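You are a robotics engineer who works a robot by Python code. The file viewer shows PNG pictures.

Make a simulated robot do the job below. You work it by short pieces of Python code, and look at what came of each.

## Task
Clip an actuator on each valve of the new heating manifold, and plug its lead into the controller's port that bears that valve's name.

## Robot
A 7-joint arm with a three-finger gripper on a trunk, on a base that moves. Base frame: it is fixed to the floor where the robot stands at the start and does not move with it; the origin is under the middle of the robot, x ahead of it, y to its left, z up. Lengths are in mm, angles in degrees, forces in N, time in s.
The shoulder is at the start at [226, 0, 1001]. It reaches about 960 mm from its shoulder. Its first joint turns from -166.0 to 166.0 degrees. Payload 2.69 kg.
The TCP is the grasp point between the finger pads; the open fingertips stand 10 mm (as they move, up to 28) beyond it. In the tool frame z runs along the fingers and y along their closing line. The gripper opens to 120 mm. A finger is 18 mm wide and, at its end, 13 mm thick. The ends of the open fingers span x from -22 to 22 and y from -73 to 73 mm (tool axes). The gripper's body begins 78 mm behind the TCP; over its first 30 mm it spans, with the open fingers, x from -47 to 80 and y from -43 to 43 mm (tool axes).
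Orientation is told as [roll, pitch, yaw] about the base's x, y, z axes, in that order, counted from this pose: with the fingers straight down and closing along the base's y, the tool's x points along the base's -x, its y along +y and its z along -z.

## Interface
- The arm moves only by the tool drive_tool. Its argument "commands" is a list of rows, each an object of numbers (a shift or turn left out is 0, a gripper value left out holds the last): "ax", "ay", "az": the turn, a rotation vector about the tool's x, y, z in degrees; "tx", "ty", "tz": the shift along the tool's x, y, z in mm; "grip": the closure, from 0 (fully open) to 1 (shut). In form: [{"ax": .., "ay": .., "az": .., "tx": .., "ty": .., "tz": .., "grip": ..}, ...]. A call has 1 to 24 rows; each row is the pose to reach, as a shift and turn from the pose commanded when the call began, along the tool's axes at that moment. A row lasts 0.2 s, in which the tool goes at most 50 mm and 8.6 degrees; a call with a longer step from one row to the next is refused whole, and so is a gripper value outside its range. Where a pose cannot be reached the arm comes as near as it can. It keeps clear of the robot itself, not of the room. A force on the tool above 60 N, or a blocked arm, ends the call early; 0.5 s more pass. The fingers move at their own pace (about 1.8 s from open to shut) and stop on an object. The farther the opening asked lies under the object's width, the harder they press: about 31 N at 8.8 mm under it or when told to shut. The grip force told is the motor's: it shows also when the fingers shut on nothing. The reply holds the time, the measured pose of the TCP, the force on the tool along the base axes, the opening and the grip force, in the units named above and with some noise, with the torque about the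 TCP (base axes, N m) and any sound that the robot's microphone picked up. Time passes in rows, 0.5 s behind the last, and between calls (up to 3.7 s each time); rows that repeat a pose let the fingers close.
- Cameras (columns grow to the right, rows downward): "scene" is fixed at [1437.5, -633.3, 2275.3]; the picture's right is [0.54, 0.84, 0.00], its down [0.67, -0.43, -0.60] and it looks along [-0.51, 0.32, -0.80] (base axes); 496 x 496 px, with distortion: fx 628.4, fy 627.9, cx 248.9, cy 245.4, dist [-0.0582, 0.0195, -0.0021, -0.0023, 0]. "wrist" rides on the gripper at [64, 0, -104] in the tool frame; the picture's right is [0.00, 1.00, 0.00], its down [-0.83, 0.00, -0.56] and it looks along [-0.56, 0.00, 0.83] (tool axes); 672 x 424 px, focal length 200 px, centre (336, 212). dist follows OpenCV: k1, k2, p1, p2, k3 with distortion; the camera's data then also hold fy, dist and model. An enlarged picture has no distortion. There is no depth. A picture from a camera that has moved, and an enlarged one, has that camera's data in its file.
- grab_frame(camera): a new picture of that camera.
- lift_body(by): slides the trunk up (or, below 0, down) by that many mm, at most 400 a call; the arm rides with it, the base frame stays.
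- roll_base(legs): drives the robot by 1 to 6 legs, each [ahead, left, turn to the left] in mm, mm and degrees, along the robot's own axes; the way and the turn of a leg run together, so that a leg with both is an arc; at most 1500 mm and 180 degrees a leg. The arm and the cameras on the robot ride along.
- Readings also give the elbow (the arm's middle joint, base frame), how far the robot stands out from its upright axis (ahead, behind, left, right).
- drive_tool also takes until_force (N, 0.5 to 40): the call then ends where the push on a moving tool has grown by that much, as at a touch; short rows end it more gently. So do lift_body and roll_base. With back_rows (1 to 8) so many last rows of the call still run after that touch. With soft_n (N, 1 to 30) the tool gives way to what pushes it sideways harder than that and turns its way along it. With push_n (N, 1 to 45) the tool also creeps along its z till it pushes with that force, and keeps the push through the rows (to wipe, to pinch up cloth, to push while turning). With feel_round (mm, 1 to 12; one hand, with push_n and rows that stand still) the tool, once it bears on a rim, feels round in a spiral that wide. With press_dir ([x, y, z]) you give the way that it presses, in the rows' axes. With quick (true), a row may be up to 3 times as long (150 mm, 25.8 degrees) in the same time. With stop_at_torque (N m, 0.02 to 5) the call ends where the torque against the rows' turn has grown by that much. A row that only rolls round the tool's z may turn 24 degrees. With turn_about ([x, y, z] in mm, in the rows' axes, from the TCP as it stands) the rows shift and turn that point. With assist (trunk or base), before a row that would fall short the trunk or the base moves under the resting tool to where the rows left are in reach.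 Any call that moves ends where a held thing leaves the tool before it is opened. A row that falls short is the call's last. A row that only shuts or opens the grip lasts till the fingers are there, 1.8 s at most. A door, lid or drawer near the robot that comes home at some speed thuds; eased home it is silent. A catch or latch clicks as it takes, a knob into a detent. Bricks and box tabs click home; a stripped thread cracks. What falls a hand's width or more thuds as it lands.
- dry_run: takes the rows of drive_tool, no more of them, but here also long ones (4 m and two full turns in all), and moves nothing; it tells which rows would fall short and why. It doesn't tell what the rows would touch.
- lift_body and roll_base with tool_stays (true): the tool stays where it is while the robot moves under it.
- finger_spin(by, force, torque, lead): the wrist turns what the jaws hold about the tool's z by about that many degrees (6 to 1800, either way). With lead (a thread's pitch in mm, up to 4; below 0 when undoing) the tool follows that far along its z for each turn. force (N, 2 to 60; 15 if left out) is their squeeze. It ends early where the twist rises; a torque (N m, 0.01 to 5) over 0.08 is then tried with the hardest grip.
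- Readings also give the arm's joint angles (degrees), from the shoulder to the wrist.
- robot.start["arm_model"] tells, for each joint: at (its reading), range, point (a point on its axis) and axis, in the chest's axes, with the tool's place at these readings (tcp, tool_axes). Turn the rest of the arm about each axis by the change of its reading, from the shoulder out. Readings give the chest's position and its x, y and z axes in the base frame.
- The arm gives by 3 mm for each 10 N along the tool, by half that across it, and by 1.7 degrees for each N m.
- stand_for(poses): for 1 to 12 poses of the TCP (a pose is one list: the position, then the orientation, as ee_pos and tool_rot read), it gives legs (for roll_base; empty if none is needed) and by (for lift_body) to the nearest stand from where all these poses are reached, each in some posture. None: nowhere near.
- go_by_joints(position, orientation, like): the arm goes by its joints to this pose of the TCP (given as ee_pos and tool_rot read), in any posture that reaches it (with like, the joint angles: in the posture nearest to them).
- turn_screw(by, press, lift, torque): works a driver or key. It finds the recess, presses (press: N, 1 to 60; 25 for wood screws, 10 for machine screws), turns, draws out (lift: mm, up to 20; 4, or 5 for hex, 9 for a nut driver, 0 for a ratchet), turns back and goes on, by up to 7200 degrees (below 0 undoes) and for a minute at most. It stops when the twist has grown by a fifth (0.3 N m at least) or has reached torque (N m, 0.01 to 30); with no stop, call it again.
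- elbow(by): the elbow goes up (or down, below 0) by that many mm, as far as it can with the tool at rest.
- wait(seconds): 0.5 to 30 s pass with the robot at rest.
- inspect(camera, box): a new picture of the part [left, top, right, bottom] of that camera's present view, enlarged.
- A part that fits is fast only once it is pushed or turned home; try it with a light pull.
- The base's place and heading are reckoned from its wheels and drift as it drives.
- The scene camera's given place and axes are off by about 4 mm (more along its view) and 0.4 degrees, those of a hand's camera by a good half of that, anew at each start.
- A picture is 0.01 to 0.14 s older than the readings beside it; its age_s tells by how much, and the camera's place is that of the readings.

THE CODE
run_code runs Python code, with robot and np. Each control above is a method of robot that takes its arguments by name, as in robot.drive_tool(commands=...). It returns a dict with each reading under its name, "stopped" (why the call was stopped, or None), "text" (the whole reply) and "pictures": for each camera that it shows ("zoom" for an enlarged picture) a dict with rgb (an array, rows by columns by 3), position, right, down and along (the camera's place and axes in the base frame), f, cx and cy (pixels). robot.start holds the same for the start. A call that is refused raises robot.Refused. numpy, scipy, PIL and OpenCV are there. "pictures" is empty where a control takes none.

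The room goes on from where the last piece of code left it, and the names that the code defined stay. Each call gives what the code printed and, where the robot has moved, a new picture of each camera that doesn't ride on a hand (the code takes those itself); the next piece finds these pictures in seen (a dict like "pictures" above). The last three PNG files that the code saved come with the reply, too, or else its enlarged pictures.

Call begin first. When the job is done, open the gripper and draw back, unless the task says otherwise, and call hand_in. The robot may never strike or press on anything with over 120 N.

Request:
begin()

```text
The code runs in /workdir/runs/start0.
time_s: 0.0
ee_pos: [392.5, -269.7, 1000.3]
tool_rot: [0.1, 0.0, 0.1]
ft_force: [1.1, -0.1, 0.3]
moment: [-0.02, 0.0, 0.01]
gripper_width: 119.9
finger_force: 0.0
joint angles: [-16.1, 116.7, 60.6, 125.3, 51.4, 95.6, 61.7]
elbow: [537.2, 58.1, 1177.2]
trunk travel left (down, up): [-578.0, 35.0]
robot x, y, heading: [-0.7, 1.0, 0.1]
stands out: [615.0, 306.0, 306.0, 351.0]
chest position: [125.7, 0.5, 1001.5]
chest axes: [[1.0, 0.0, 0.0], [0.0, 1.0, 0.0], [0.0, 0.0, 1.0]]
at 0 s; pictures: scene
```

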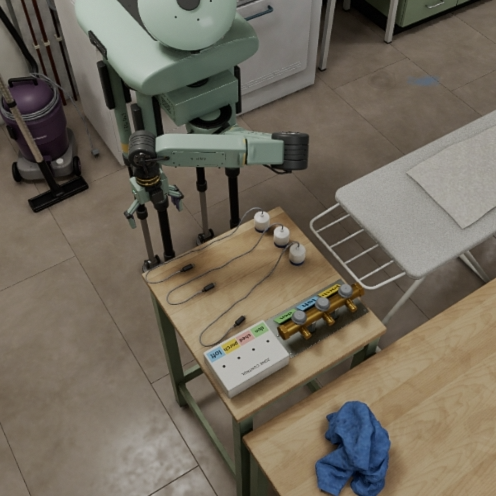

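```python
print(robot.start.keys())
print(robot.start['text'])
print(robot.start['arm_model'])
for k,v in robot.start['pictures'].items():
    print(k,{a:b for a,b in v.items() if a!='rgb'})
from PIL import Image
r=robot.inspect(camera='scene',box=[130,190,400,430]); Image.fromarray(r['pictures']['zoom']['rgb']).save('a.png')
print(r['text'])
r=robot.inspect(camera='scene',box=[265,265,375,365]); Image.fromarray(r['pictures']['zoom']['rgb']).save('b.png')
r=robot.grab_frame(camera='wrist'); Image.fromarray(r['pictures']['wrist']['rgb']).save('c.png')
print({a:b for a,b in r['pictures']['wrist'].items() if a!='rgb'})
```

```text
dict_keys(['stopped', 'text', 'time_s', 'ee_pos', 'tool_rot', 'ft_force', 'moment', 'gripper_width', 'finger_force', 'joint angles', 'elbow', 'trunk travel left (down, up)', 'robot x, y, heading', 'stands out', 'chest position', 'chest axes', 'pictures', 'arm_model'])
time_s: 0.0
ee_pos: [392.5, -269.7, 1000.3]
tool_rot: [0.1, 0.0, 0.1]
ft_force: [1.1, -0.1, 0.3]
moment: [-0.02, 0.0, 0.01]
gripper_width: 119.9
finger_force: 0.0
joint angles: [-16.1, 116.7, 60.6, 125.3, 51.4, 95.6, 61.7]
elbow: [537.2, 58.1, 1177.2]
trunk travel left (down, up): [-578.0, 35.0]
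robot x, y, heading: [-0.7, 1.0, 0.1]
stands out: [615.0, 306.0, 306.0, 351.0]
chest position: [125.7, 0.5, 1001.5]
chest axes: [[1.0, 0.0, 0.0], [0.0, 1.0, 0.0], [0.0, 0.0, 1.0]]
{'at': [-16.14, 116.69, 60.57, 125.33, 51.44, 95.64, 61.72], 'range': [[-164.0, 164.0], [-66.0, 124.0], [-147.0, 147.0], [2.0, 147.0], [-164.0, 164.0], [-115.0, 115.0], [-172.0, 172.0]], 'point': [[100.0, 0.0, 100.0], [100.0, 0.0, 0.0], [192.7, 26.8, 48.5], [410.0, 57.8, 177.2], [381.0, -54.4, 210.4], [265.5, -268.9, 234.5], [265.5, -268.9, 164.5]], 'axis': [[0.0, 0.0, -1.0], [0.2781, -0.9606, 0.0], [0.8582, 0.2484, 0.4492], [0.5124, -0.3632, -0.7782], [-0.4717, -0.8762, 0.0983], [0.8805, -0.474, 0.0], [0.0, 0.0, -1.0]], 'slides': [False, False, False, False, False, False, False], 'tcp': [265.5, -268.9, -0.9], 'tool_axes': [[-1.0, 0.0003, 0.0], [0.0003, 1.0, 0.0], [0.0, 0.0, -1.0]]}
scene {'position': array([1437.5, -633.3, 2275.3]), 'right': array([0.5391, 0.8423, 0.    ]), 'down': array([ 0.6722, -0.4302, -0.6025]), 'along': array([-0.5075,  0.3248, -0.7981]), 'f': 628.4, 'cx': 248.9, 'cy': 245.4, 'fy': 627.9, 'dist': array([-0.0582,  0.0195, -0.0021, -0.0023,  0.    ]), 'model': 'radial', 'age_s': 0.082}
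wrist {'position': array([ 327.5, -269.6, 1103.8]), 'right': array([-0.0043,  1.    , -0.0015]), 'down': array([0.8304, 0.0044, 0.5571]), 'along': array([ 0.5571,  0.0012, -0.8304]), 'f': 199.6, 'cx': 336.0, 'cy': 212.0, 'age_s': 0.087}
1.82 times; it has an f, cx and cy of its own
{'position': array([ 327.5, -269.6, 1103.8]), 'right': array([-0.0043,  1.    , -0.0015]), 'down': array([0.8304, 0.0044, 0.5571]), 'along': array([ 0.5571,  0.0012, -0.8304]), 'f': 199.6, 'cx': 336.0, 'cy': 212.0, 'age_s': 0.087}
at 0 s; pictures: a.png, b.png, c.png
```

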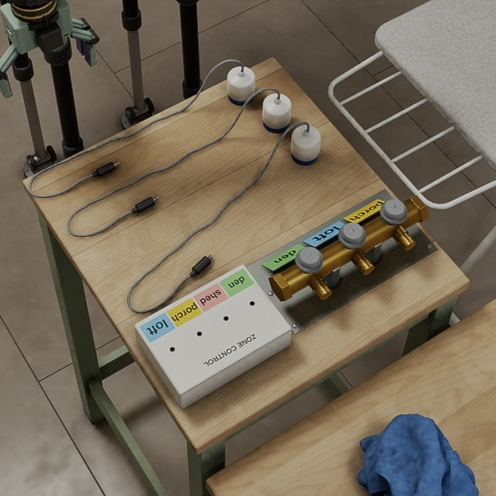

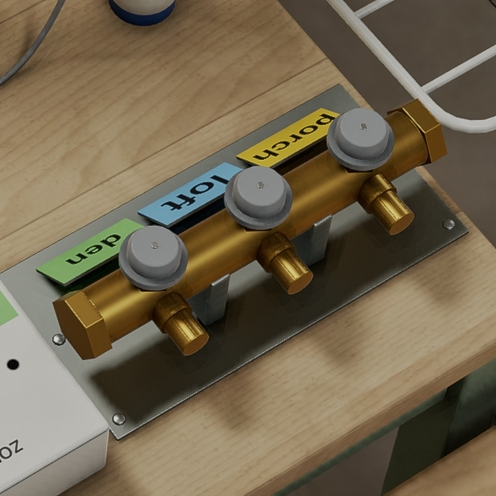

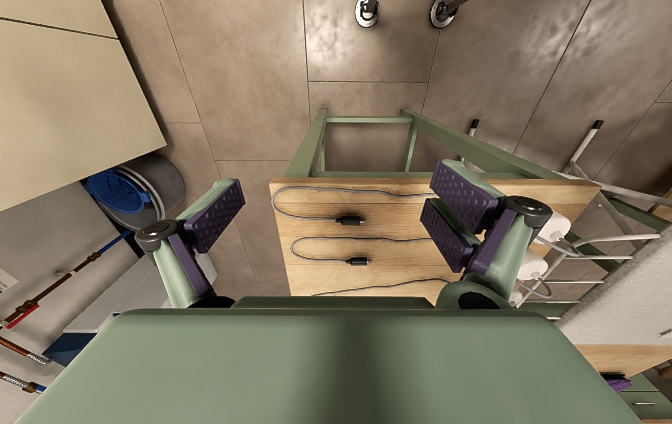

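```python
import cv2, json
from scipy.spatial.transform import Rotation as Rot
def save(p,name): Image.fromarray(p['rgb']).save(name)
def ray(p,u,v):
    fy=p.get('fy',p['f'])
    x=(u-p['cx'])/p['f']; y=(v-p['cy'])/fy
    if 'dist' in p and p['dist'] is not None and np.any(p['dist']):
        K=np.array([[p['f'],0,p['cx']],[0,fy,p['cy']],[0,0,1]])
        x,y=cv2.undistortPoints(np.array([[[u,v]]],float),K,np.array(p['dist'],float))[0,0]
    d=np.array(p['along'])+x*np.array(p['right'])+y*np.array(p['down'])
    return np.array(p['position'],float),d/np.linalg.norm(d)
def onz(p,u,v,z):
    o,d=ray(p,u,v); return o+d*(z-o[2])/d[2]
def proj(p,P):
    P=np.array(P,float)-np.array(p['position'])
    x=P@p['right']/(P@p['along']); y=P@p['down']/(P@p['along'])
    if 'dist' in p and p['dist'] is not None and np.any(p['dist']):
        k1,k2,p1,p2,k3=p['dist']; r2=x*x+y*y; s=1+k1*r2+k2*r2*r2+k3*r2**3
        x,y=x*s+2*p1*x*y+p2*(r2+2*x*x), y*s+p1*(r2+2*y*y)+2*p2*x*y
    return np.array([p['cx']+p['f']*x,p['cy']+p.get('fy',p['f'])*y])
def tri(obs):
    A=np.zeros((3,3));b=np.zeros(3);R=[]
    for p,u,v in obs:
        o,d=ray(p,u,v);M=np.eye(3)-np.outer(d,d);A+=M;b+=M@o;R.append((o,M))
    X=np.linalg.solve(A,b)
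    return X,[round(float(np.linalg.norm(M@(X-o))),2) for o,M in R]
np.set_printoptions(precision=2,suppress=True)
def zoom(cam,box,name=None):
    r=robot.inspect(camera=cam,box=[float(x) for x in box]); p=r['pictures']['zoom']
    if name: save(p,name)
    return p
def grab(cam='wrist',name=None):
    p=robot.grab_frame(camera=cam)['pictures'][cam]
    if name: save(p,name)
    return p
s0=robot.start['pictures']['scene']; w0=robot.start['pictures']['wrist']
print(tri([(s0,143,275),(w0,270,182)]))
print(tri([(s0,279,207),(w0,601,184)]))
za=zoom('scene',[235,195,320,280],'a.png')
zb=zoom('scene',[200,315,295,410],'b.png')
zc=zoom('scene',[140,240,260,360],'c.png')
```

```text
(array([ 453.13, -357.55,  844.09]), [6.28, 6.28])
(array([452.08, 105.27, 843.99]), [2.7, 2.7])
at 0 s; pictures: a.png, b.png, c.png
```

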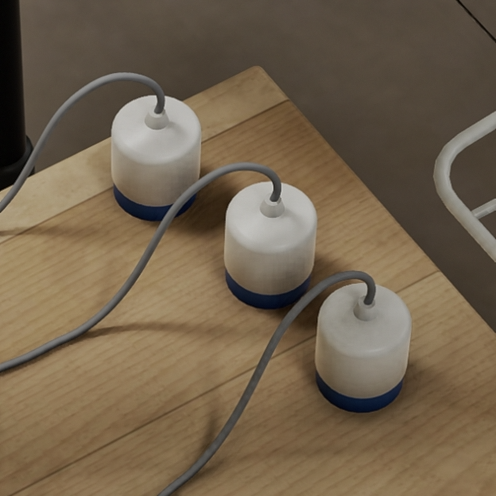

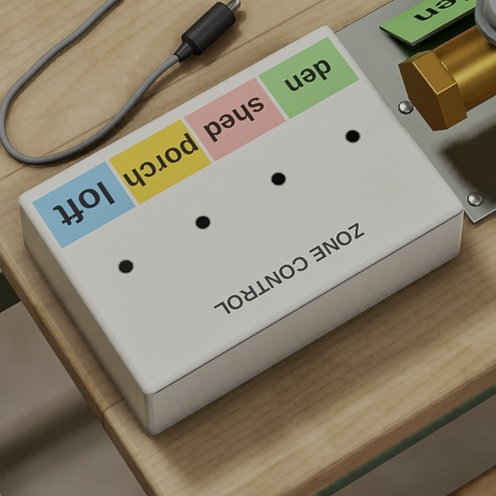

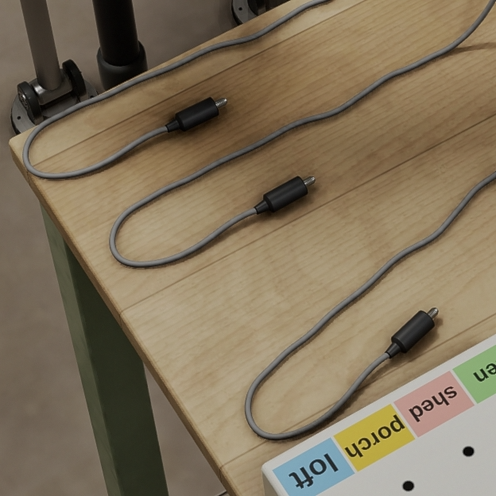

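```python
T=844
for n,uv in dict(c1=(143,275),c2=(279,207),c3=(386,329),c4=(238,422)).items(): print(n,onz(s0,*uv,T))
for uv in [(155,195),(268,282),(361,385)]: print('act base',onz(za,*uv,T))
for uv in [(156,122),(271,209),(364,311)]: print('act top',onz(za,*uv,T+55))
for uv in [(126,266),(203,222),(278,179),(353,136)]: print('port',onz(zb,*uv,T+40))
for uv in [(18,199),(327,25),(462,207),(148,396)]: print('box',onz(zb,*uv,T+40))
print('boxbottom',onz(zb,153,434,T))
for a,b in [((168,127),(226,101)),((256,209),(315,180)),((388,354),(436,310))]: print('plug',onz(zc,*a,T+7),onz(zc,*b,T+7))
for uv in [(299,316),(323,302.5),(345,290)]: print('valve',onz(s0,*uv,T+80))
print(robot.drive_tool.__doc__)
```

```text
c1 [ 456.28 -352.07  844.  ]
c2 [454.58 102.76 844.  ]
c3 [950.38 102.9  844.  ]
c4 [ 954.96 -354.75  844.  ]
act base [495.16  13.74 844.  ]
act base [570.76  30.47 844.  ]
act base [646.24  32.99 844.  ]
act top [493.52  14.34 899.  ]
act top [568.54  31.02 899.  ]
act top [642.48  33.27 899.  ]
port [ 830.17 -316.12  884.  ]
port [ 830.34 -273.63  884.  ]
port [ 830.44 -231.47  884.  ]
port [ 830.55 -188.55  884.  ]
box [ 772.73 -341.27  884.  ]
box [ 772.49 -165.27  884.  ]
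box [ 889.92 -165.97  884.  ]
box [ 891.1  -341.35  884.  ]
boxbottom [ 892.75 -340.85  844.  ]
plug [ 504.34 -259.95  851.  ] [ 506.72 -216.65  851.  ]
plug [ 592.69 -242.99  851.  ] [ 593.98 -198.79  851.  ]
plug [ 731.48 -227.34  851.  ] [ 720.75 -184.71  851.  ]
valve [831.04 -97.09 924.  ]
valve [831.64 -23.17 924.  ]
valve [831.96  46.88 924.  ]
None
at 0 s; pictures: none, as the robot has not moved
```

```python
R0=np.diag([-1.,1,-1])
def RofE(e): return Rot.from_euler('xyz',e,degrees=True).as_matrix()@R0
def EofR(R): return Rot.from_matrix(R@R0.T).as_euler('xyz',degrees=True)
S={'r':robot.start}
def upd(r):
    if 'ee_pos' in r: S['r']=r
    return r
def pose():
    r=S['r']; return np.array(r['ee_pos'],float),RofE(r['tool_rot'])
def brief(r=None):
    r=r or S['r']
    print('t',r['time_s'],'p',r['ee_pos'],'rot',r['tool_rot'],'F',r['ft_force'],'M',r['moment'],'w',r['gripper_width'],r['finger_force'],'stop',r['stopped'])
    print('   q',r['joint angles'],'elb',r['elbow'])
    known=('time_s','ee_pos','tool_rot','ft_force','moment','gripper_width','finger_force','joint angles','elbow','trunk travel','robot x','stands out','chest')
    for l in r['text'].split('\n'):
        if not l.startswith(known): print('   >',l)
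def row(dp,dR,R,grip=None):
    t=R.T@dp; a=Rot.from_matrix(R.T@dR@R).as_rotvec(degrees=True)
    d=dict(tx=float(t[0]),ty=float(t[1]),tz=float(t[2]),ax=float(a[0]),ay=float(a[1]),az=float(a[2]))
    if grip is not None: d['grip']=float(grip)
    return d
def rows_to(p1,R1=None,step=30,astep=6,grip=None,p0=None,Rs=None):
    if p0 is None: p0,Rs=pose()
    if R1 is None: R1=Rs
    dp=np.array(p1,float)-p0; rv=Rot.from_matrix(R1@Rs.T).as_rotvec()
    n=int(max(1,np.ceil(np.linalg.norm(dp)/step),np.ceil(np.degrees(np.linalg.norm(rv))/astep)))
    return [row(dp*(i+1)/n,Rot.from_rotvec(rv*(i+1)/n).as_matrix(),Rs,grip) for i in range(n)]
def goto(p1,R1=None,step=30,astep=6,grip=None,quiet=False,**kw):
    if R1 is None: R1=pose()[1]
    for k in range(6):
        rows=rows_to(p1,R1,step,astep,grip)
        r=upd(robot.drive_tool(commands=rows[:24],**kw))
        if r['stopped'] or len(rows)<=24: break
    if not quiet or r['stopped']: brief(r)
    return r
def shift(dp,step=30,grip=None,quiet=False,**kw):
    p,R=pose(); r=upd(robot.drive_tool(commands=rows_to(p+np.array(dp,float),R,step,6,grip),**kw))
    if not quiet or r['stopped']: brief(r)
    return r
def grip(g,quiet=False):
    r=upd(robot.drive_tool(commands=[dict(grip=float(g))]))
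    if not quiet: brief(r)
    return r
def dry(p1,R1):
    r=robot.dry_run(commands=rows_to(p1,R1,60,12)[:24]); print(r['text']); return r
r=goto([430,-269,1080],RofE([0,0,0]))
print(r.keys(), r['pictures'].keys())
ims=[]
for g in [0,0.5,0.8,1.0]:
    grip(g)
    w=grab('wrist')
    c=proj(s0,pose()[0]+[0,0,30])
    z=zoom('scene',[c[0]-50,c[1]-50,c[0]+50,c[1]+50])
    ims.append((w,z))
Image.fromarray(np.vstack([np.hstack([ims[0][0]['rgb'],ims[1][0]['rgb']]),np.hstack([ims[2][0]['rgb'],ims[3][0]['rgb']])])).save('a.png')
Image.fromarray(np.vstack([np.hstack([ims[0][1]['rgb'],ims[1][1]['rgb']]),np.hstack([ims[2][1]['rgb'],ims[3][1]['rgb']])])).save('b.png')
```

```text
t 1.1 p [429.8, -264.5, 1079.5] rot [0.0, 0.1, 0.1] F [0.3, -0.7, 0.1] M [0.03, 0.01, 0.03] w 119.9 0.1 stop None
   q [-15.0, 116.5, 54.2, 112.4, 49.7, 108.1, 67.2] elb [533.4, 56.0, 1180.4]
   > joints allow a turn about the tool's z of: [110.0, -240.0]
dict_keys(['stopped', 'text', 'time_s', 'ee_pos', 'tool_rot', 'ft_force', 'moment', 'gripper_width', 'finger_force', 'joint angles', 'elbow', "joints allow a turn about the tool's z of", 'trunk travel left (down, up)', 'robot x, y, heading', 'stands out', 'chest position', 'chest axes', 'pictures']) dict_keys([])
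t 1.4 p [429.9, -264.5, 1079.5] rot [0.1, 0.0, 0.1] F [0.0, -0.4, 0.0] M [0.01, -0.01, -0.01] w 119.9 0.1 stop None
   q [-15.0, 116.6, 54.3, 112.4, 49.8, 108.1, 67.1] elb [536.3, 54.8, 1179.6]
   > mean force: [0.18, -0.19, 0.04]
   > joints allow a turn about the tool's z of: [110.0, -240.0]
t 2.6 p [429.8, -264.5, 1079.5] rot [0.1, 0.0, 0.1] F [-0.3, 0.0, -0.7] M [0.0, -0.01, 0.0] w 60.0 0.0 stop None
   q [-15.0, 116.6, 54.3, 112.4, 49.8, 108.1, 67.1] elb [536.3, 54.8, 1179.6]
   > mean force: [-0.12, -0.04, -0.19]
   > joints allow a turn about the tool's z of: [110.0, -240.0]
t 3.6 p [429.9, -264.5, 1079.5] rot [0.1, 0.0, 0.1] F [0.7, -0.2, 0.5] M [0.02, -0.01, 0.02] w 24.1 0.0 stop None
   q [-15.0, 116.6, 54.3, 112.4, 49.8, 108.1, 67.1] elb [536.3, 54.8, 1179.6]
   > mean force: [0.15, -0.08, -0.24]
   > joints allow a turn about the tool's z of: [110.0, -240.0]
t 4.4 p [429.9, -264.5, 1079.5] rot [0.1, 0.0, 0.1] F [-0.3, 0.8, 0.3] M [-0.02, 0.02, -0.01] w 0.0 15.5 stop None
   q [-15.0, 116.6, 54.3, 112.4, 49.8, 108.2, 67.1] elb [536.3, 54.8, 1179.6]
   > mean force: [0.17, -0.04, -0.08]
   > joints allow a turn about the tool's z of: [110.0, -240.0]
at 4 s; pictures: scene, a.png, b.png
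```

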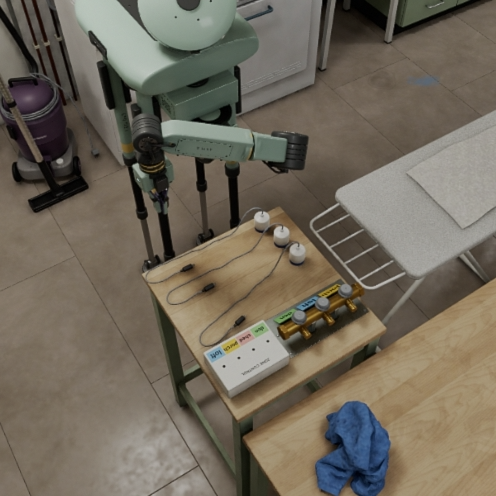

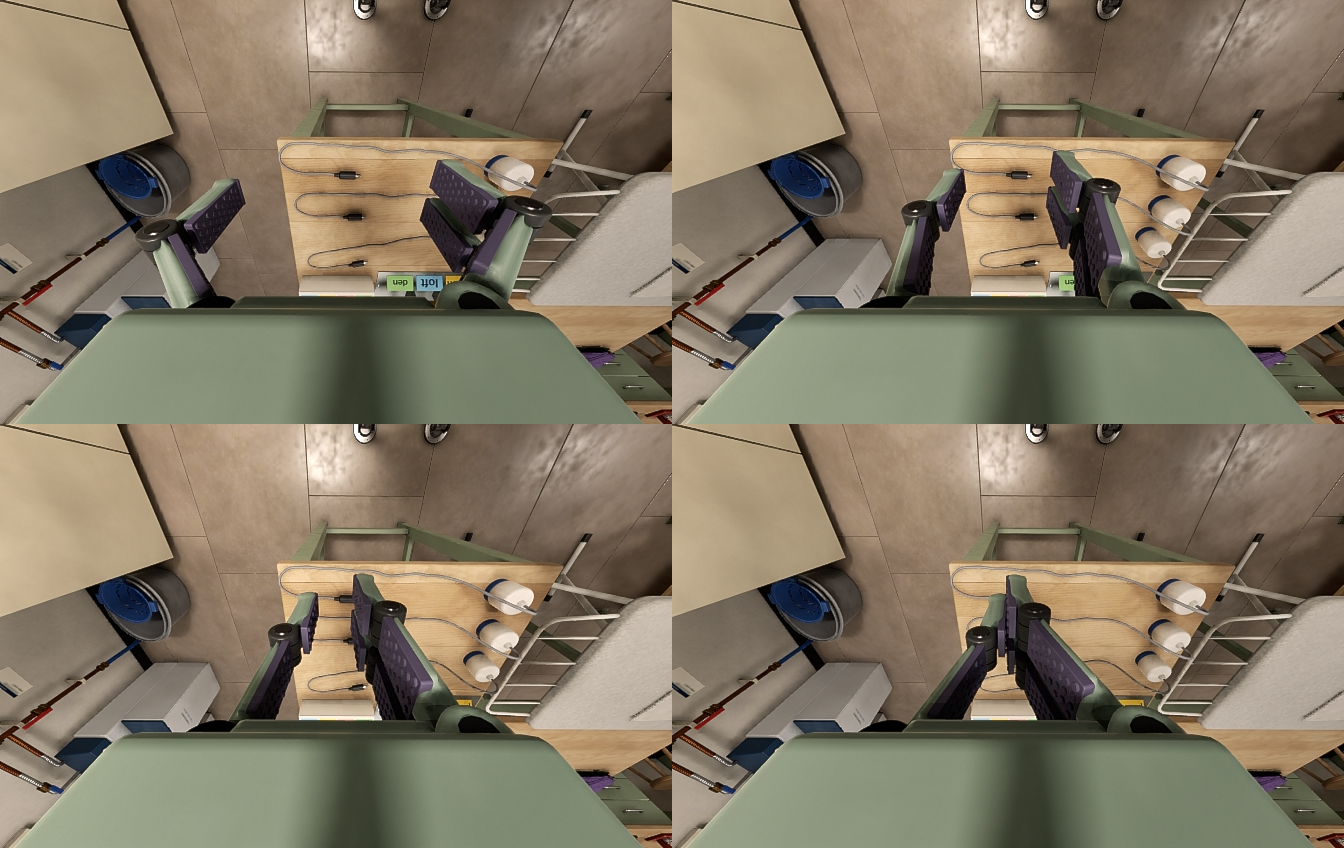

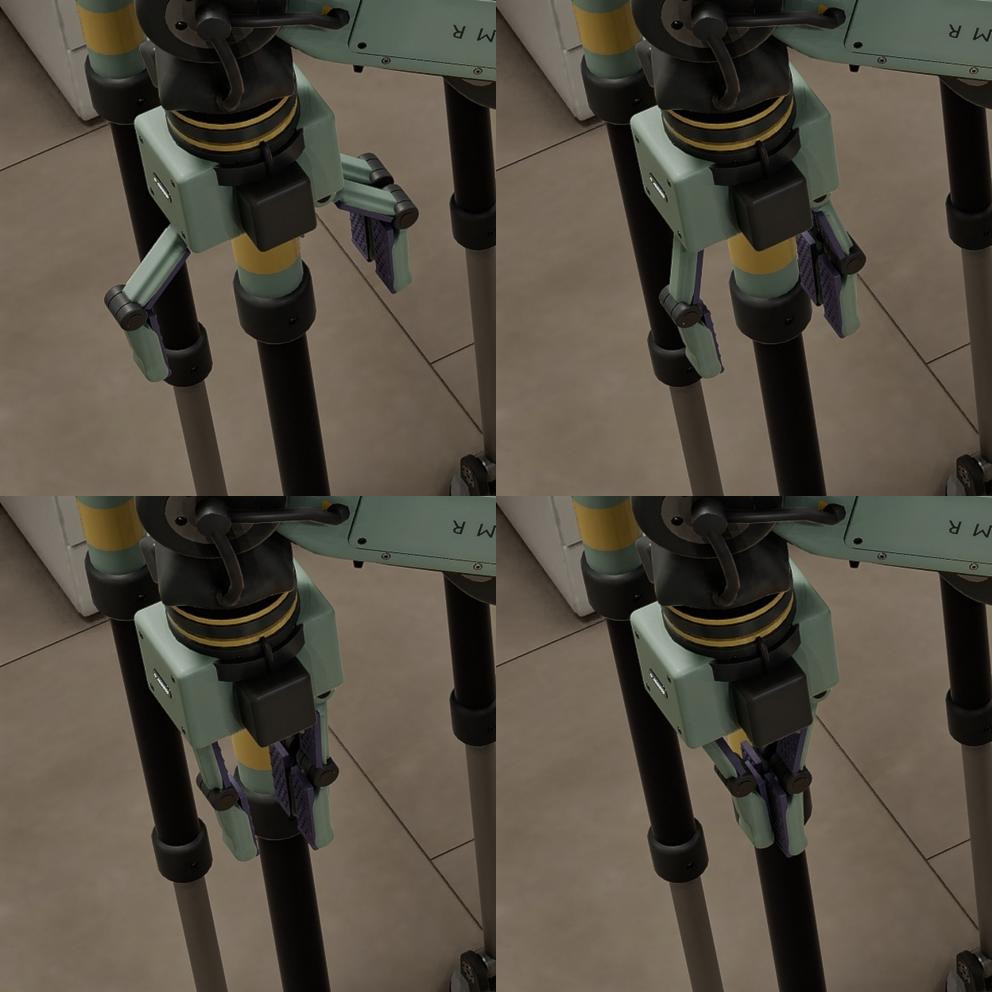

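```python
r=goto([450,-269,1080],RofE([0,0,0]))
r=goto([450,-269,1080],RofE([0,0,0]))
ims=[]
for g in [0.9,0.62]:
    grip(g,True); print(S['r']['gripper_width'])
    z=zoom('wrist',[256,130,416,290])
    ims.append((z,pose()))
    print(z['rgb'].shape,z['f'],z['cx'],z['cy'],z['position'],z['along'])
Image.fromarray(np.hstack([ims[0][0]['rgb'],ims[1][0]['rgb']])).save('a.png')
```

```text
t 5.1 p [449.1, -272.1, 1078.0] rot [0.1, 0.1, 0.1] F [0.4, 0.2, 1.1] M [-0.01, 0.01, -0.01] w 0.0 25.1 stop None
   q [-14.4, 115.9, 55.9, 109.9, 51.8, 109.1, 69.9] elb [538.5, 51.0, 1176.5]
   > joints allow a turn about the tool's z of: [100.0, -240.0]
t 5.5 p [451.3, -268.0, 1081.4] rot [0.1, 0.0, 0.1] F [0.6, -0.1, 0.1] M [-0.06, 0.02, 0.0] w 0.0 25.1 stop None
   q [-14.8, 115.9, 55.4, 109.7, 51.8, 109.5, 70.2] elb [537.2, 52.9, 1173.3]
   > joints allow a turn about the tool's z of: [100.0, -240.0]
12.1
(424, 672, 3) 528.8 336.0 217.3 [ 385.9 -269.4 1186.9] [ 0.56 -0.   -0.83]
45.7
(424, 672, 3) 528.8 336.0 217.3 [ 385.9 -269.4 1186.9] [ 0.56 -0.   -0.83]
at 7 s; pictures: scene, a.png
```

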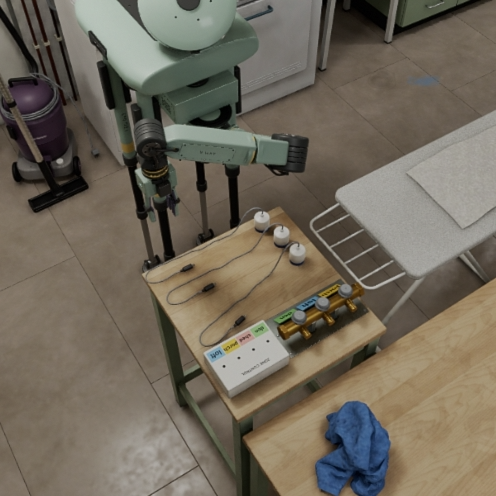

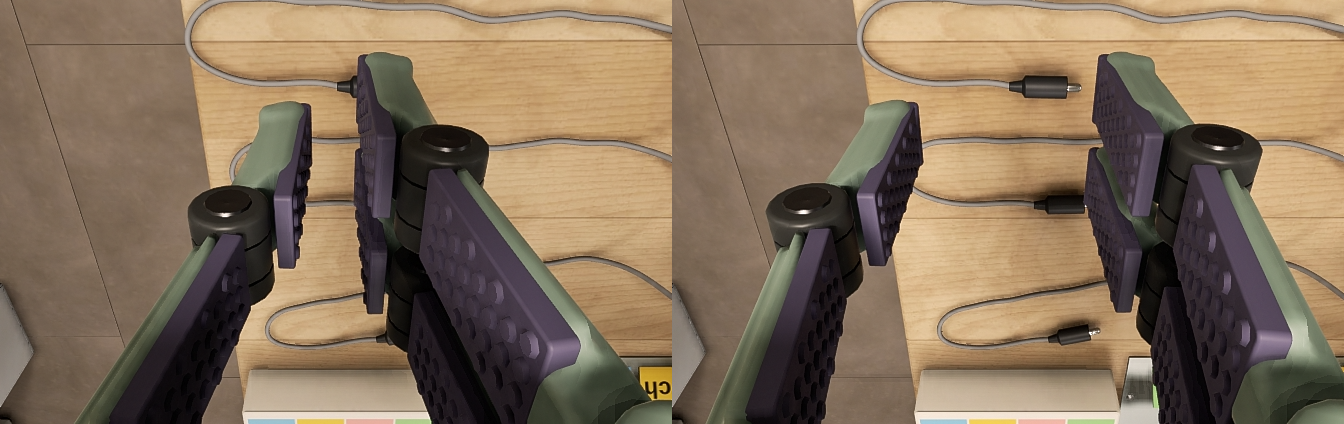

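```python
def wait(s=0.5,quiet=False):
    r=upd(robot.wait(seconds=s))
    if not quiet: brief(r)
    return r
brief()
wait(0.5)
# fingertip geometry in tool frame
def tool_ray(z,pr,u,v):
    o,d=ray(z,u,v); p,R=pr
    return R.T@(o-p),R.T@d
for (z,pr),pts in zip(ims,[[(311,103,9),(361,55,22),(356,151,-4),(297,268,-9),(392,217,4),(384,313,-22)],[(918-672,103,9),(1100-672,55,22),(1088-672,151,-4),(887-672,265,-9),(1146-672,215,4),(1117-672,311,-22)]]):
    for u,v,x in pts:
        o,d=tool_ray(z,pr,u,v); print(o, o+d*(x-o[0])/d[0])
p,R=pose()
shift([50,0,0]); wait(0.5); wait(0.5)
shift([0,50,0]); wait(0.5); 
shift([0,0,-10],step=5); wait(0.5); 
```

```text
t 7.1 p [450.9, -267.9, 1081.2] rot [0.0, 0.1, -0.6] F [0.6, 0.5, -0.3] M [-0.01, 0.02, -0.04] w 45.7 0.0 stop None
   q [-14.8, 115.8, 55.3, 109.8, 51.8, 109.6, 70.5] elb [537.7, 53.0, 1171.0]
   > mean force: [0.12, -0.14, -0.15]
   > joints allow a turn about the tool's z of: [100.0, -240.0]
t 7.6 p [450.9, -267.9, 1081.2] rot [0.0, 0.1, -0.5] F [0.5, 0.6, -0.1] M [0.02, 0.03, 0.0] w 45.7 0.0 stop None
   q [-14.8, 115.8, 55.3, 109.8, 51.8, 109.6, 70.5] elb [537.7, 53.0, 1171.0]
   > mean force: [-0.03, 0.41, 0.22]
[  65.17   -2.07 -105.49] [ 9.   -9.   35.47]
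[  65.17   -2.07 -105.49] [22.    4.71 37.08]
[  65.17   -2.07 -105.49] [-4.    3.82 31.66]
[  65.17   -2.07 -105.49] [ -9.   -10.48 -15.2 ]
[  65.17   -2.07 -105.49] [  4.     9.69 -14.35]
[  65.17   -2.07 -105.49] [-22.     9.31 -15.73]
[  65.17   -2.18 -105.59] [  9.   -27.19  35.16]
[  65.17   -2.18 -105.59] [22.   22.8  37.37]
[  65.17   -2.18 -105.59] [-4.   21.17 31.79]
[  65.17   -2.18 -105.59] [ -9.   -28.65 -14.37]
[  65.17   -2.18 -105.59] [  4.    26.93 -13.52]
[  65.17   -2.18 -105.59] [-22.    23.71 -15.05]
t 8.6 p [500.9, -269.1, 1082.1] rot [-0.3, -0.1, -0.5] F [-0.3, -1.0, 0.1] M [-0.02, -0.02, -0.03] w 45.7 0.0 stop None
   q [-15.3, 113.6, 57.4, 104.3, 56.7, 112.0, 77.8] elb [546.7, 57.7, 1163.5]
   > joints allow a turn about the tool's z of: [90.0, -250.0]
t 9.1 p [500.8, -269.2, 1082.1] rot [-0.3, -0.2, -0.5] F [-0.1, -0.4, 0.9] M [0.01, 0.01, 0.01] w 45.7 0.0 stop None
   q [-15.3, 113.7, 57.3, 104.4, 56.7, 112.0, 77.7] elb [544.8, 56.5, 1164.7]
   > mean force: [0.15, -0.09, 0.11]
t 9.6 p [500.7, -269.2, 1082.1] rot [-0.3, -0.2, -0.5] F [-0.1, -0.1, 0.0] M [-0.01, -0.01, -0.02] w 45.7 0.2 stop None
   q [-15.3, 113.7, 57.3, 104.4, 56.7, 112.0, 77.7] elb [544.8, 56.5, 1164.7]
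   > mean force: [-0.05, -0.28, 0.25]
t 10.4 p [500.4, -220.0, 1082.2] rot [-0.5, -0.3, -0.6] F [-0.1, -0.7, 0.0] M [0.03, 0.0, -0.05] w 45.7 0.1 stop None
   q [-23.6, 112.5, 53.1, 109.7, 53.9, 112.7, 79.3] elb [536.9, 103.3, 1158.1]
   > joints allow a turn about the tool's z of: [90.0, -260.0]
t 10.9 p [500.2, -219.5, 1082.4] rot [-0.4, -0.2, -0.5] F [-0.1, -0.7, 0.7] M [0.0, -0.01, 0.0] w 45.7 0.0 stop None
   q [-23.5, 112.5, 53.1, 109.6, 53.8, 112.9, 79.2] elb [536.9, 103.3, 1158.1]
   > mean force: [-0.27, -0.32, -0.24]
t 11.6 p [500.4, -220.6, 1072.2] rot [-0.4, -0.3, -0.5] F [-0.2, -0.6, 0.4] M [0.01, 0.01, 0.03] w 45.7 0.1 stop None
   q [-23.7, 111.7, 53.8, 110.9, 54.5, 112.1, 79.0] elb [537.5, 103.5, 1154.6]
   > joints allow a turn about the tool's z of: [90.0, -260.0]
t 12.1 p [500.3, -220.6, 1072.4] rot [-0.4, -0.2, -0.5] F [0.4, 0.1, -0.6] M [0.0, 0.0, 0.0] w 45.7 0.0 stop None
   q [-23.7, 111.7, 53.8, 110.8, 54.5, 112.1, 79.0] elb [537.5, 103.5, 1154.6]
   > mean force: [-0.16, -0.09, -0.24]
at 12 s; pictures: scene
```

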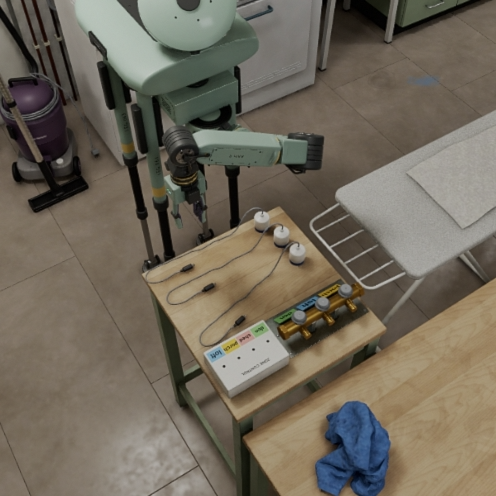

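```python
def camtool(p):
    P,R=pose()
    return R.T@(p['position']-P), R.T@p['along'], R.T@p['right']
def boxat(P,half=55,p=None):
    p=p or grab('wrist')
    c=proj(p,P); hw=half*672/424
    l=np.clip(c[0]-hw,0,672-2*hw); t=np.clip(c[1]-half,0,424-2*half)
    return [l,t,l+2*hw,t+2*half]
V={}
goto([760,-240,1040],RofE([0,0,0]),grip=0); wait(0.5)
V['w1']=grab('wrist','a.png'); print(camtool(V['w1']))
V['z1']=zoom('wrist',boxat([830,-252,884],50,V['w1']),'b.png'); print(camtool(V['z1']))
goto([760,-25,1060],RofE([0,0,0]),grip=0); wait(0.5)
V['w2']=grab('wrist'); print(camtool(V['w2']))
V['z2']=zoom('wrist',boxat([830,-25,910],65,V['w2']),'c.png')
```

```text
t 14.5 p [758.6, -235.0, 1040.3] rot [0.1, 0.1, 0.3] F [-0.5, 0.8, -0.1] M [-0.03, 0.01, -0.03] w 119.8 0.1 stop None
   q [-11.2, 109.9, 74.1, 65.2, 77.3, 112.2, 120.3] elb [561.2, 32.2, 1132.4]
   > joints allow a turn about the tool's z of: [50.0, -290.0]
t 15.0 p [758.8, -235.5, 1039.8] rot [0.1, 0.0, 0.3] F [1.2, -0.2, -0.1] M [-0.01, 0.0, -0.01] w 119.8 0.0 stop None
   q [-11.2, 109.8, 74.1, 65.3, 77.3, 112.1, 120.3] elb [564.5, 32.4, 1133.3]
   > mean force: [0.07, 0.0, -0.31]
(array([  63.81,   -1.68, -104.9 ]), array([-0.55, -0.  ,  0.83]), array([0., 1., 0.]))
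(array([  63.81,   -1.68, -104.9 ]), array([-0.55, -0.  ,  0.83]), array([0., 1., 0.]))
t 17.1 p [761.7, -26.8, 1059.9] rot [-0.4, 0.0, -0.4] F [0.2, 0.5, 0.5] M [0.01, 0.02, -0.03] w 119.8 0.0 stop None
   q [-38.5, 111.0, 69.8, 76.2, 72.6, 113.3, 135.2] elb [504.8, 181.1, 1141.4]
   > joints allow a turn about the tool's z of: [30.0, -310.0]
t 17.6 p [761.6, -27.2, 1060.0] rot [-0.1, 0.0, -0.2] F [-0.1, 0.2, -0.2] M [0.0, 0.01, 0.02] w 119.8 0.0 stop None
   q [-38.4, 111.0, 69.9, 76.1, 72.7, 113.4, 135.1] elb [507.6, 179.9, 1142.7]
   > mean force: [-0.24, -0.32, -0.13]
(array([  65.69,   -2.11, -104.7 ]), array([-0.56,  0.  ,  0.83]), array([0., 1., 0.]))
at 18 s; pictures: scene, a.png, b.png, c.png
```

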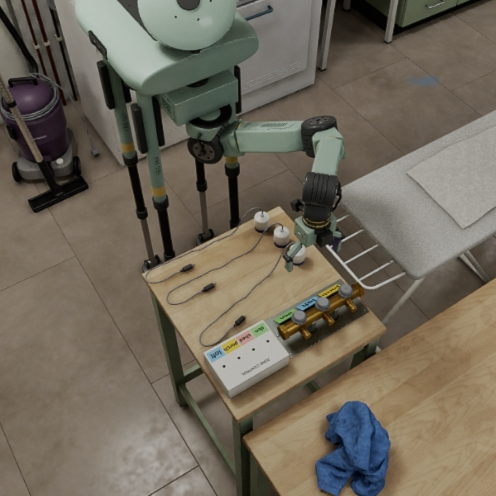

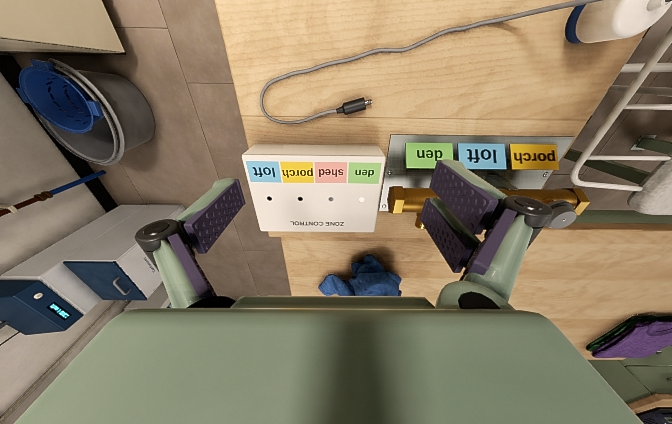

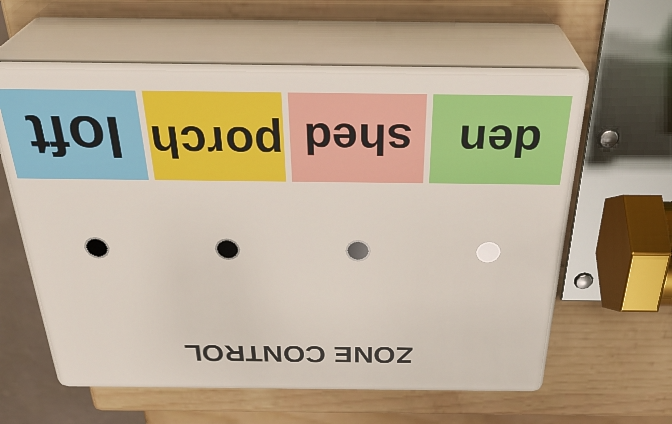

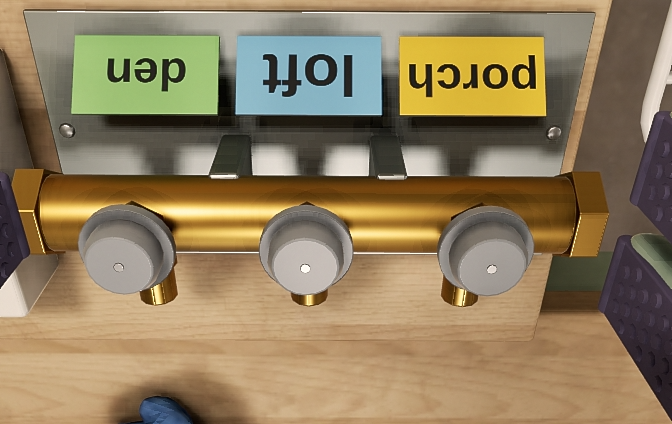

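```python
LOG=[]
def shot(name,P,half=55,fn=None):
    w=grab('wrist'); z=zoom('wrist',boxat(P,half,w),fn)
    z['pose']=pose(); V[name]=z; V[name+'w']=w
    ct=camtool(z); Rc=np.array([z['right'],z['down'],z['along']]).T
    Rn=np.array([[0,1,0],[-0.83,0,-0.56],[-0.56,0,0.83]]).T; Rn=Rn/np.linalg.norm(Rn,axis=0)
    print(name,'cam in tool',ct[0],'rot err',Rot.from_matrix(z['pose'][1].T@Rc@Rn.T).as_rotvec(degrees=True))
    return z
goto([850,-25,1060],RofE([0,0,0])); wait(0.5,True)
shot('v2',[831,-25,915],75,'a.png')
dry([830,-80,1060],RofE([0,0,90]))
goto([830,-60,1060],RofE([0,0,90])); wait(0.5,True)
shot('v3',[831,-25,915],85,'b.png')
goto([830,-200,1040],RofE([0,0,90])); wait(0.5,True)
shot('v4',[831,-140,900],100,'c.png')
```

```text
t 18.6 p [850.6, -23.8, 1060.0] rot [0.0, 0.5, 0.2] F [-0.7, -0.2, -0.1] M [0.03, 0.0, -0.05] w 119.8 0.1 stop None
   q [-22.3, 112.5, 78.2, 45.1, 81.1, 114.3, 152.7] elb [545.0, 94.5, 1147.7]
   > joints allow a turn about the tool's z of: [20.0, -330.0]
v2 cam in tool [  65.96   -2.39 -104.26] rot err [ 0.01  0.14 -0.32]
every row is in reach
t 22.4 p [828.5, -61.4, 1058.7] rot [-0.1, -0.1, 90.2] F [1.0, 0.7, 0.5] M [-0.01, 0.0, -0.01] w 119.8 0.1 stop None
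   q [-24.3, 114.4, 80.4, 54.6, 74.8, 111.2, 54.6] elb [534.9, 102.5, 1155.6]
   > joints allow a turn about the tool's z of: [110.0, -230.0]
v3 cam in tool [  64.2     0.26 -105.3 ] rot err [-0.08  0.32 -0.12]
t 24.4 p [828.7, -198.1, 1041.4] rot [-0.1, -0.2, 90.1] F [-0.9, -0.1, 0.3] M [0.0, 0.0, -0.01] w 119.8 0.1 stop None
   q [-6.4, 113.2, 84.6, 45.3, 76.7, 109.9, 47.6] elb [559.7, 1.3, 1146.7]
   > joints allow a turn about the tool's z of: [120.0, -220.0]
v4 cam in tool [  65.8     0.36 -103.8 ] rot err [-0.14  0.25 -0.36]
at 25 s; pictures: scene, a.png, b.png, c.png
```

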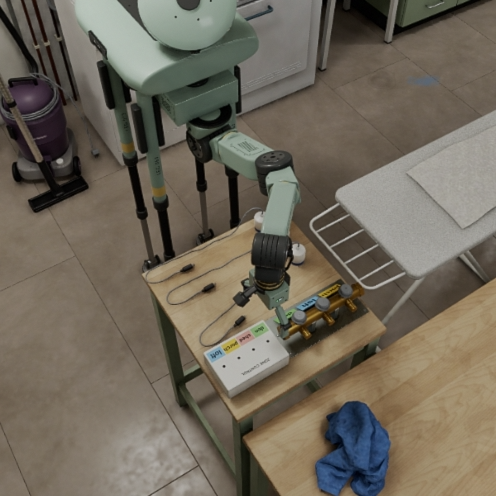

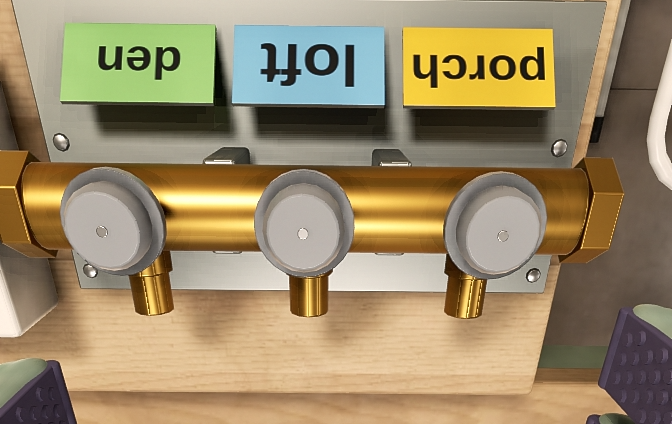

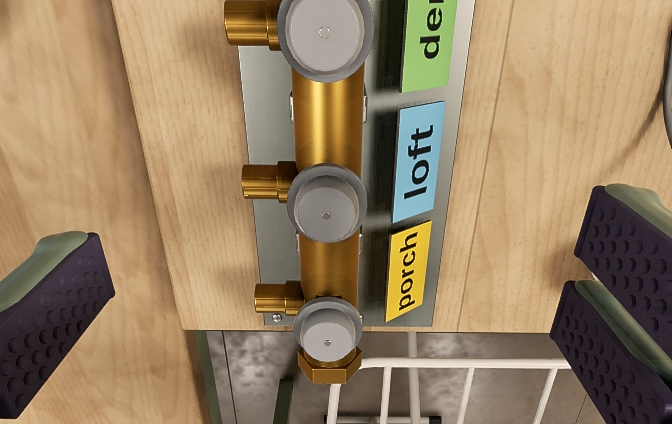

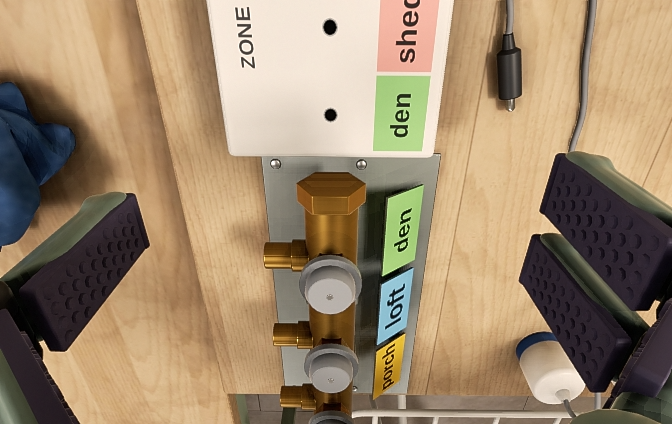

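```python
obs={'den':[('z2',119,268),('v2',102,231.5),('v3',324,32),('v4',329.5,297)],
'loft':[('z2',305,268.5),('v2',302.5,233.5),('v3',325.5,215.5),('v4',331,380)],
'porch':[('z2',491.5,269),('v2',503,235.5),('v3',328,342.5)]}
VAL={}
for k,o in obs.items():
    X,e=tri([(V[a],u,v) for a,u,v in o]); VAL[k]=X; print(k,X,e)
print('port den',tri([(V['z1'],488,252),(V['v4'],330.5,115),(zb,353,136)]),tri([(V['z1'],488,252),(V['v4'],330.5,115)]))
print('port shed',tri([(V['z1'],358,250.5),(V['v4'],330,27),(zb,278,179)]),tri([(V['z1'],358,250.5),(V['v4'],330,27)]))
z=V['v2']; 
print('top dia',onz(z,263,228,VAL['loft'][2]-3),onz(z,342,228,VAL['loft'][2]-3))
print('flange',onz(z,254,222,VAL['loft'][2]-18),onz(z,354,222,VAL['loft'][2]-18))
goto([646,-40,1060],RofE([0,0,90])); wait(0.5,True)
shot('a1',[620,25,880],70,'a.png')
goto([600,45,1040],RofE([0,0,90])); wait(0.5,True)
shot('a2',[580,25,880],80,'b.png')
save(V['a2w'],'c.png')
```

```text
den [ 833.69 -110.2   949.95] [0.33, 1.73, 1.24, 0.58]
loft [833.86 -37.36 949.44] [0.35, 1.71, 1.5, 0.15]
porch [833.97  35.88 948.74] [0.65, 1.62, 1.04]
port den (array([ 836.02, -198.37,  899.43]), [2.32, 3.16, 4.97]) (array([ 833.97, -201.58,  903.35]), [0.32, 0.32])
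port shed (array([ 835.79, -241.78,  901.17]), [2.32, 3.52, 5.74]) (array([ 833.9 , -244.45,  903.3 ]), [0.47, 0.47])
top dia [830.96 -51.95 946.44] [830.71 -22.96 946.44]
flange [831.9  -57.06 931.44] [831.56 -18.07 931.44]
t 27.1 p [646.9, -39.9, 1061.6] rot [0.1, 0.1, 90.0] F [0.2, -0.7, 0.6] M [-0.01, 0.0, -0.02] w 119.8 0.0 stop None
   q [-50.9, 113.0, 63.0, 99.9, 60.8, 110.2, 30.0] elb [454.4, 231.8, 1154.7]
   > joints allow a turn about the tool's z of: [140.0, -200.0]
a1 cam in tool [  65.32   -1.46 -103.82] rot err [ 0.06  0.35 -0.22]
t 28.8 p [601.4, 45.2, 1039.0] rot [0.2, 0.0, 89.9] F [-0.3, 0.4, -1.0] M [0.03, -0.01, 0.01] w 119.8 0.1 stop None
   q [-67.8, 109.4, 59.4, 111.0, 59.1, 109.3, 36.1] elb [381.1, 297.2, 1138.8]
   > joints allow a turn about the tool's z of: [140.0, -40.0]
a2 cam in tool [  65.26   -0.62 -104.27] rot err [-0.08  0.21 -0.19]
at 29 s; pictures: scene, a.png, b.png, c.png
```

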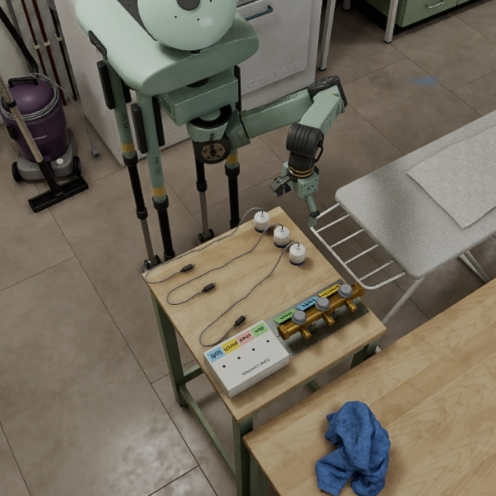

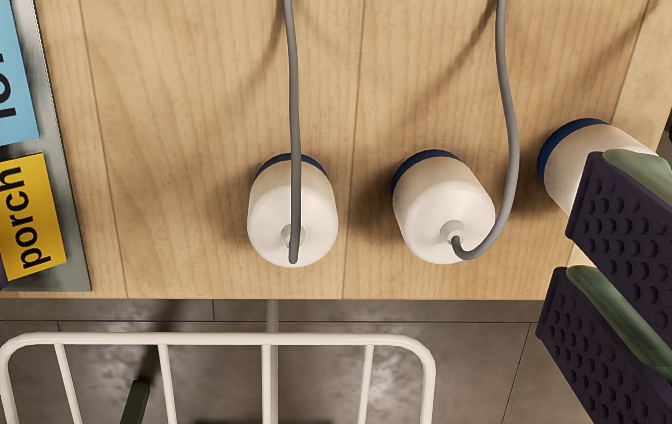

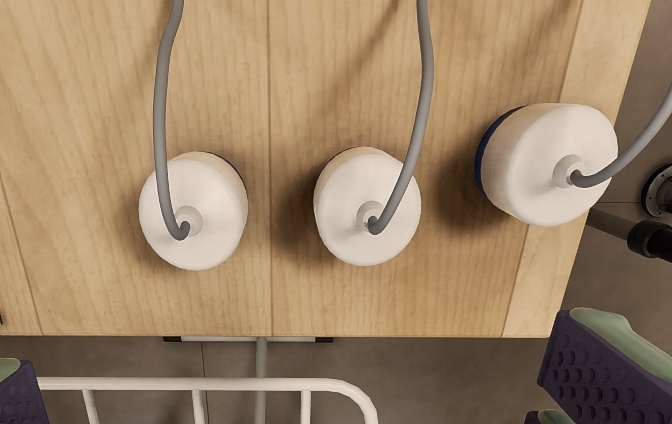

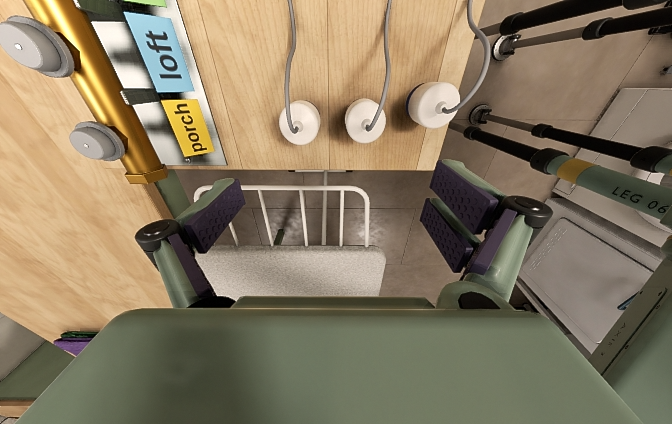

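```python
print(tri([(V['a1'],343,299),(V['a2'],273,335)]))
print(tri([(V['a1'],123,299),(V['a2'],38,335)]))
print('corner',tri([(V['z2'],536,339),(V['v2'],532,395),(V['v3'],181,329)]))
print('plate corner',tri([(V['z2'],596,12),(V['v3'],432,326),(V['a1'],90,290)]))
print('C grommet base',tri([(V['a1'],293.5,236),(V['a2'],187.5,220)]))
print('B grommet base',tri([(V['a1'],452.5,233),(V['a2'],371,216)]))
print('plug C pin',tri([(V['v4'],511,110),(V['w1'],372.5,101.5)]))
def overlay(p,circles,fn=None,pts=[]):
    im=p['rgb'].copy()
    for c,r in circles:
        P=[proj(p,np.array(c)+r*np.array([np.cos(t),np.sin(t),0])) for t in np.linspace(0,2*np.pi,60)]
        cv2.polylines(im,[np.int32(np.array(P)*16)],False,(255,0,0),1,cv2.LINE_AA,4)
    for P in pts:
        q=proj(p,P); cv2.drawMarker(im,(int(round(q[0])),int(round(q[1]))),(0,255,0),cv2.MARKER_CROSS,9,1)
    if fn: Image.fromarray(im).save(fn)
    return im
```

```text
(array([610.32,  94.37, 855.21]), [0.39, 0.39])
(array([744.42,  94.26, 855.91]), [0.51, 0.51])
corner (array([953.93, 102.44, 843.28]), [0.94, 1.39, 0.7])
plate corner (array([759.92,  88.42, 857.37]), [3.14, 0.23, 3.13])
C grommet base (array([642.77,  22.4 , 912.87]), [0.45, 0.45])
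B grommet base (array([568.27,  21.11, 911.57]), [0.07, 0.07])
plug C pin (array([ 717.41, -193.76,  860.38]), [1.06, 1.06])
at 29 s; pictures: none, as the robot has not moved
```

```python
T=855.5
cA=onz(V['a2'],569,171,912); print(cA)
ACT={'C':np.array([642.8,22.4]),'B':np.array([568.3,21.1]),'A':cA[:2]}
cs=[]
for k,c in ACT.items():
    cs+=[([*c,T],22),([*c,906],22)]
overlay(V['a1'],cs,'a.png'); overlay(V['a2'],cs,'b.png')
cs=[]
for k,c in VAL.items(): cs+=[([*c[:2],946],14.5),([*c[:2],931],19.5)]
im=overlay(V['z2'],cs); im2=overlay(V['v4'],cs); Image.fromarray(np.vstack([im,im2])).save('c.png')
```

```text
[492.42   4.5  912.  ]
at 29 s; pictures: a.png, b.png, c.png
```

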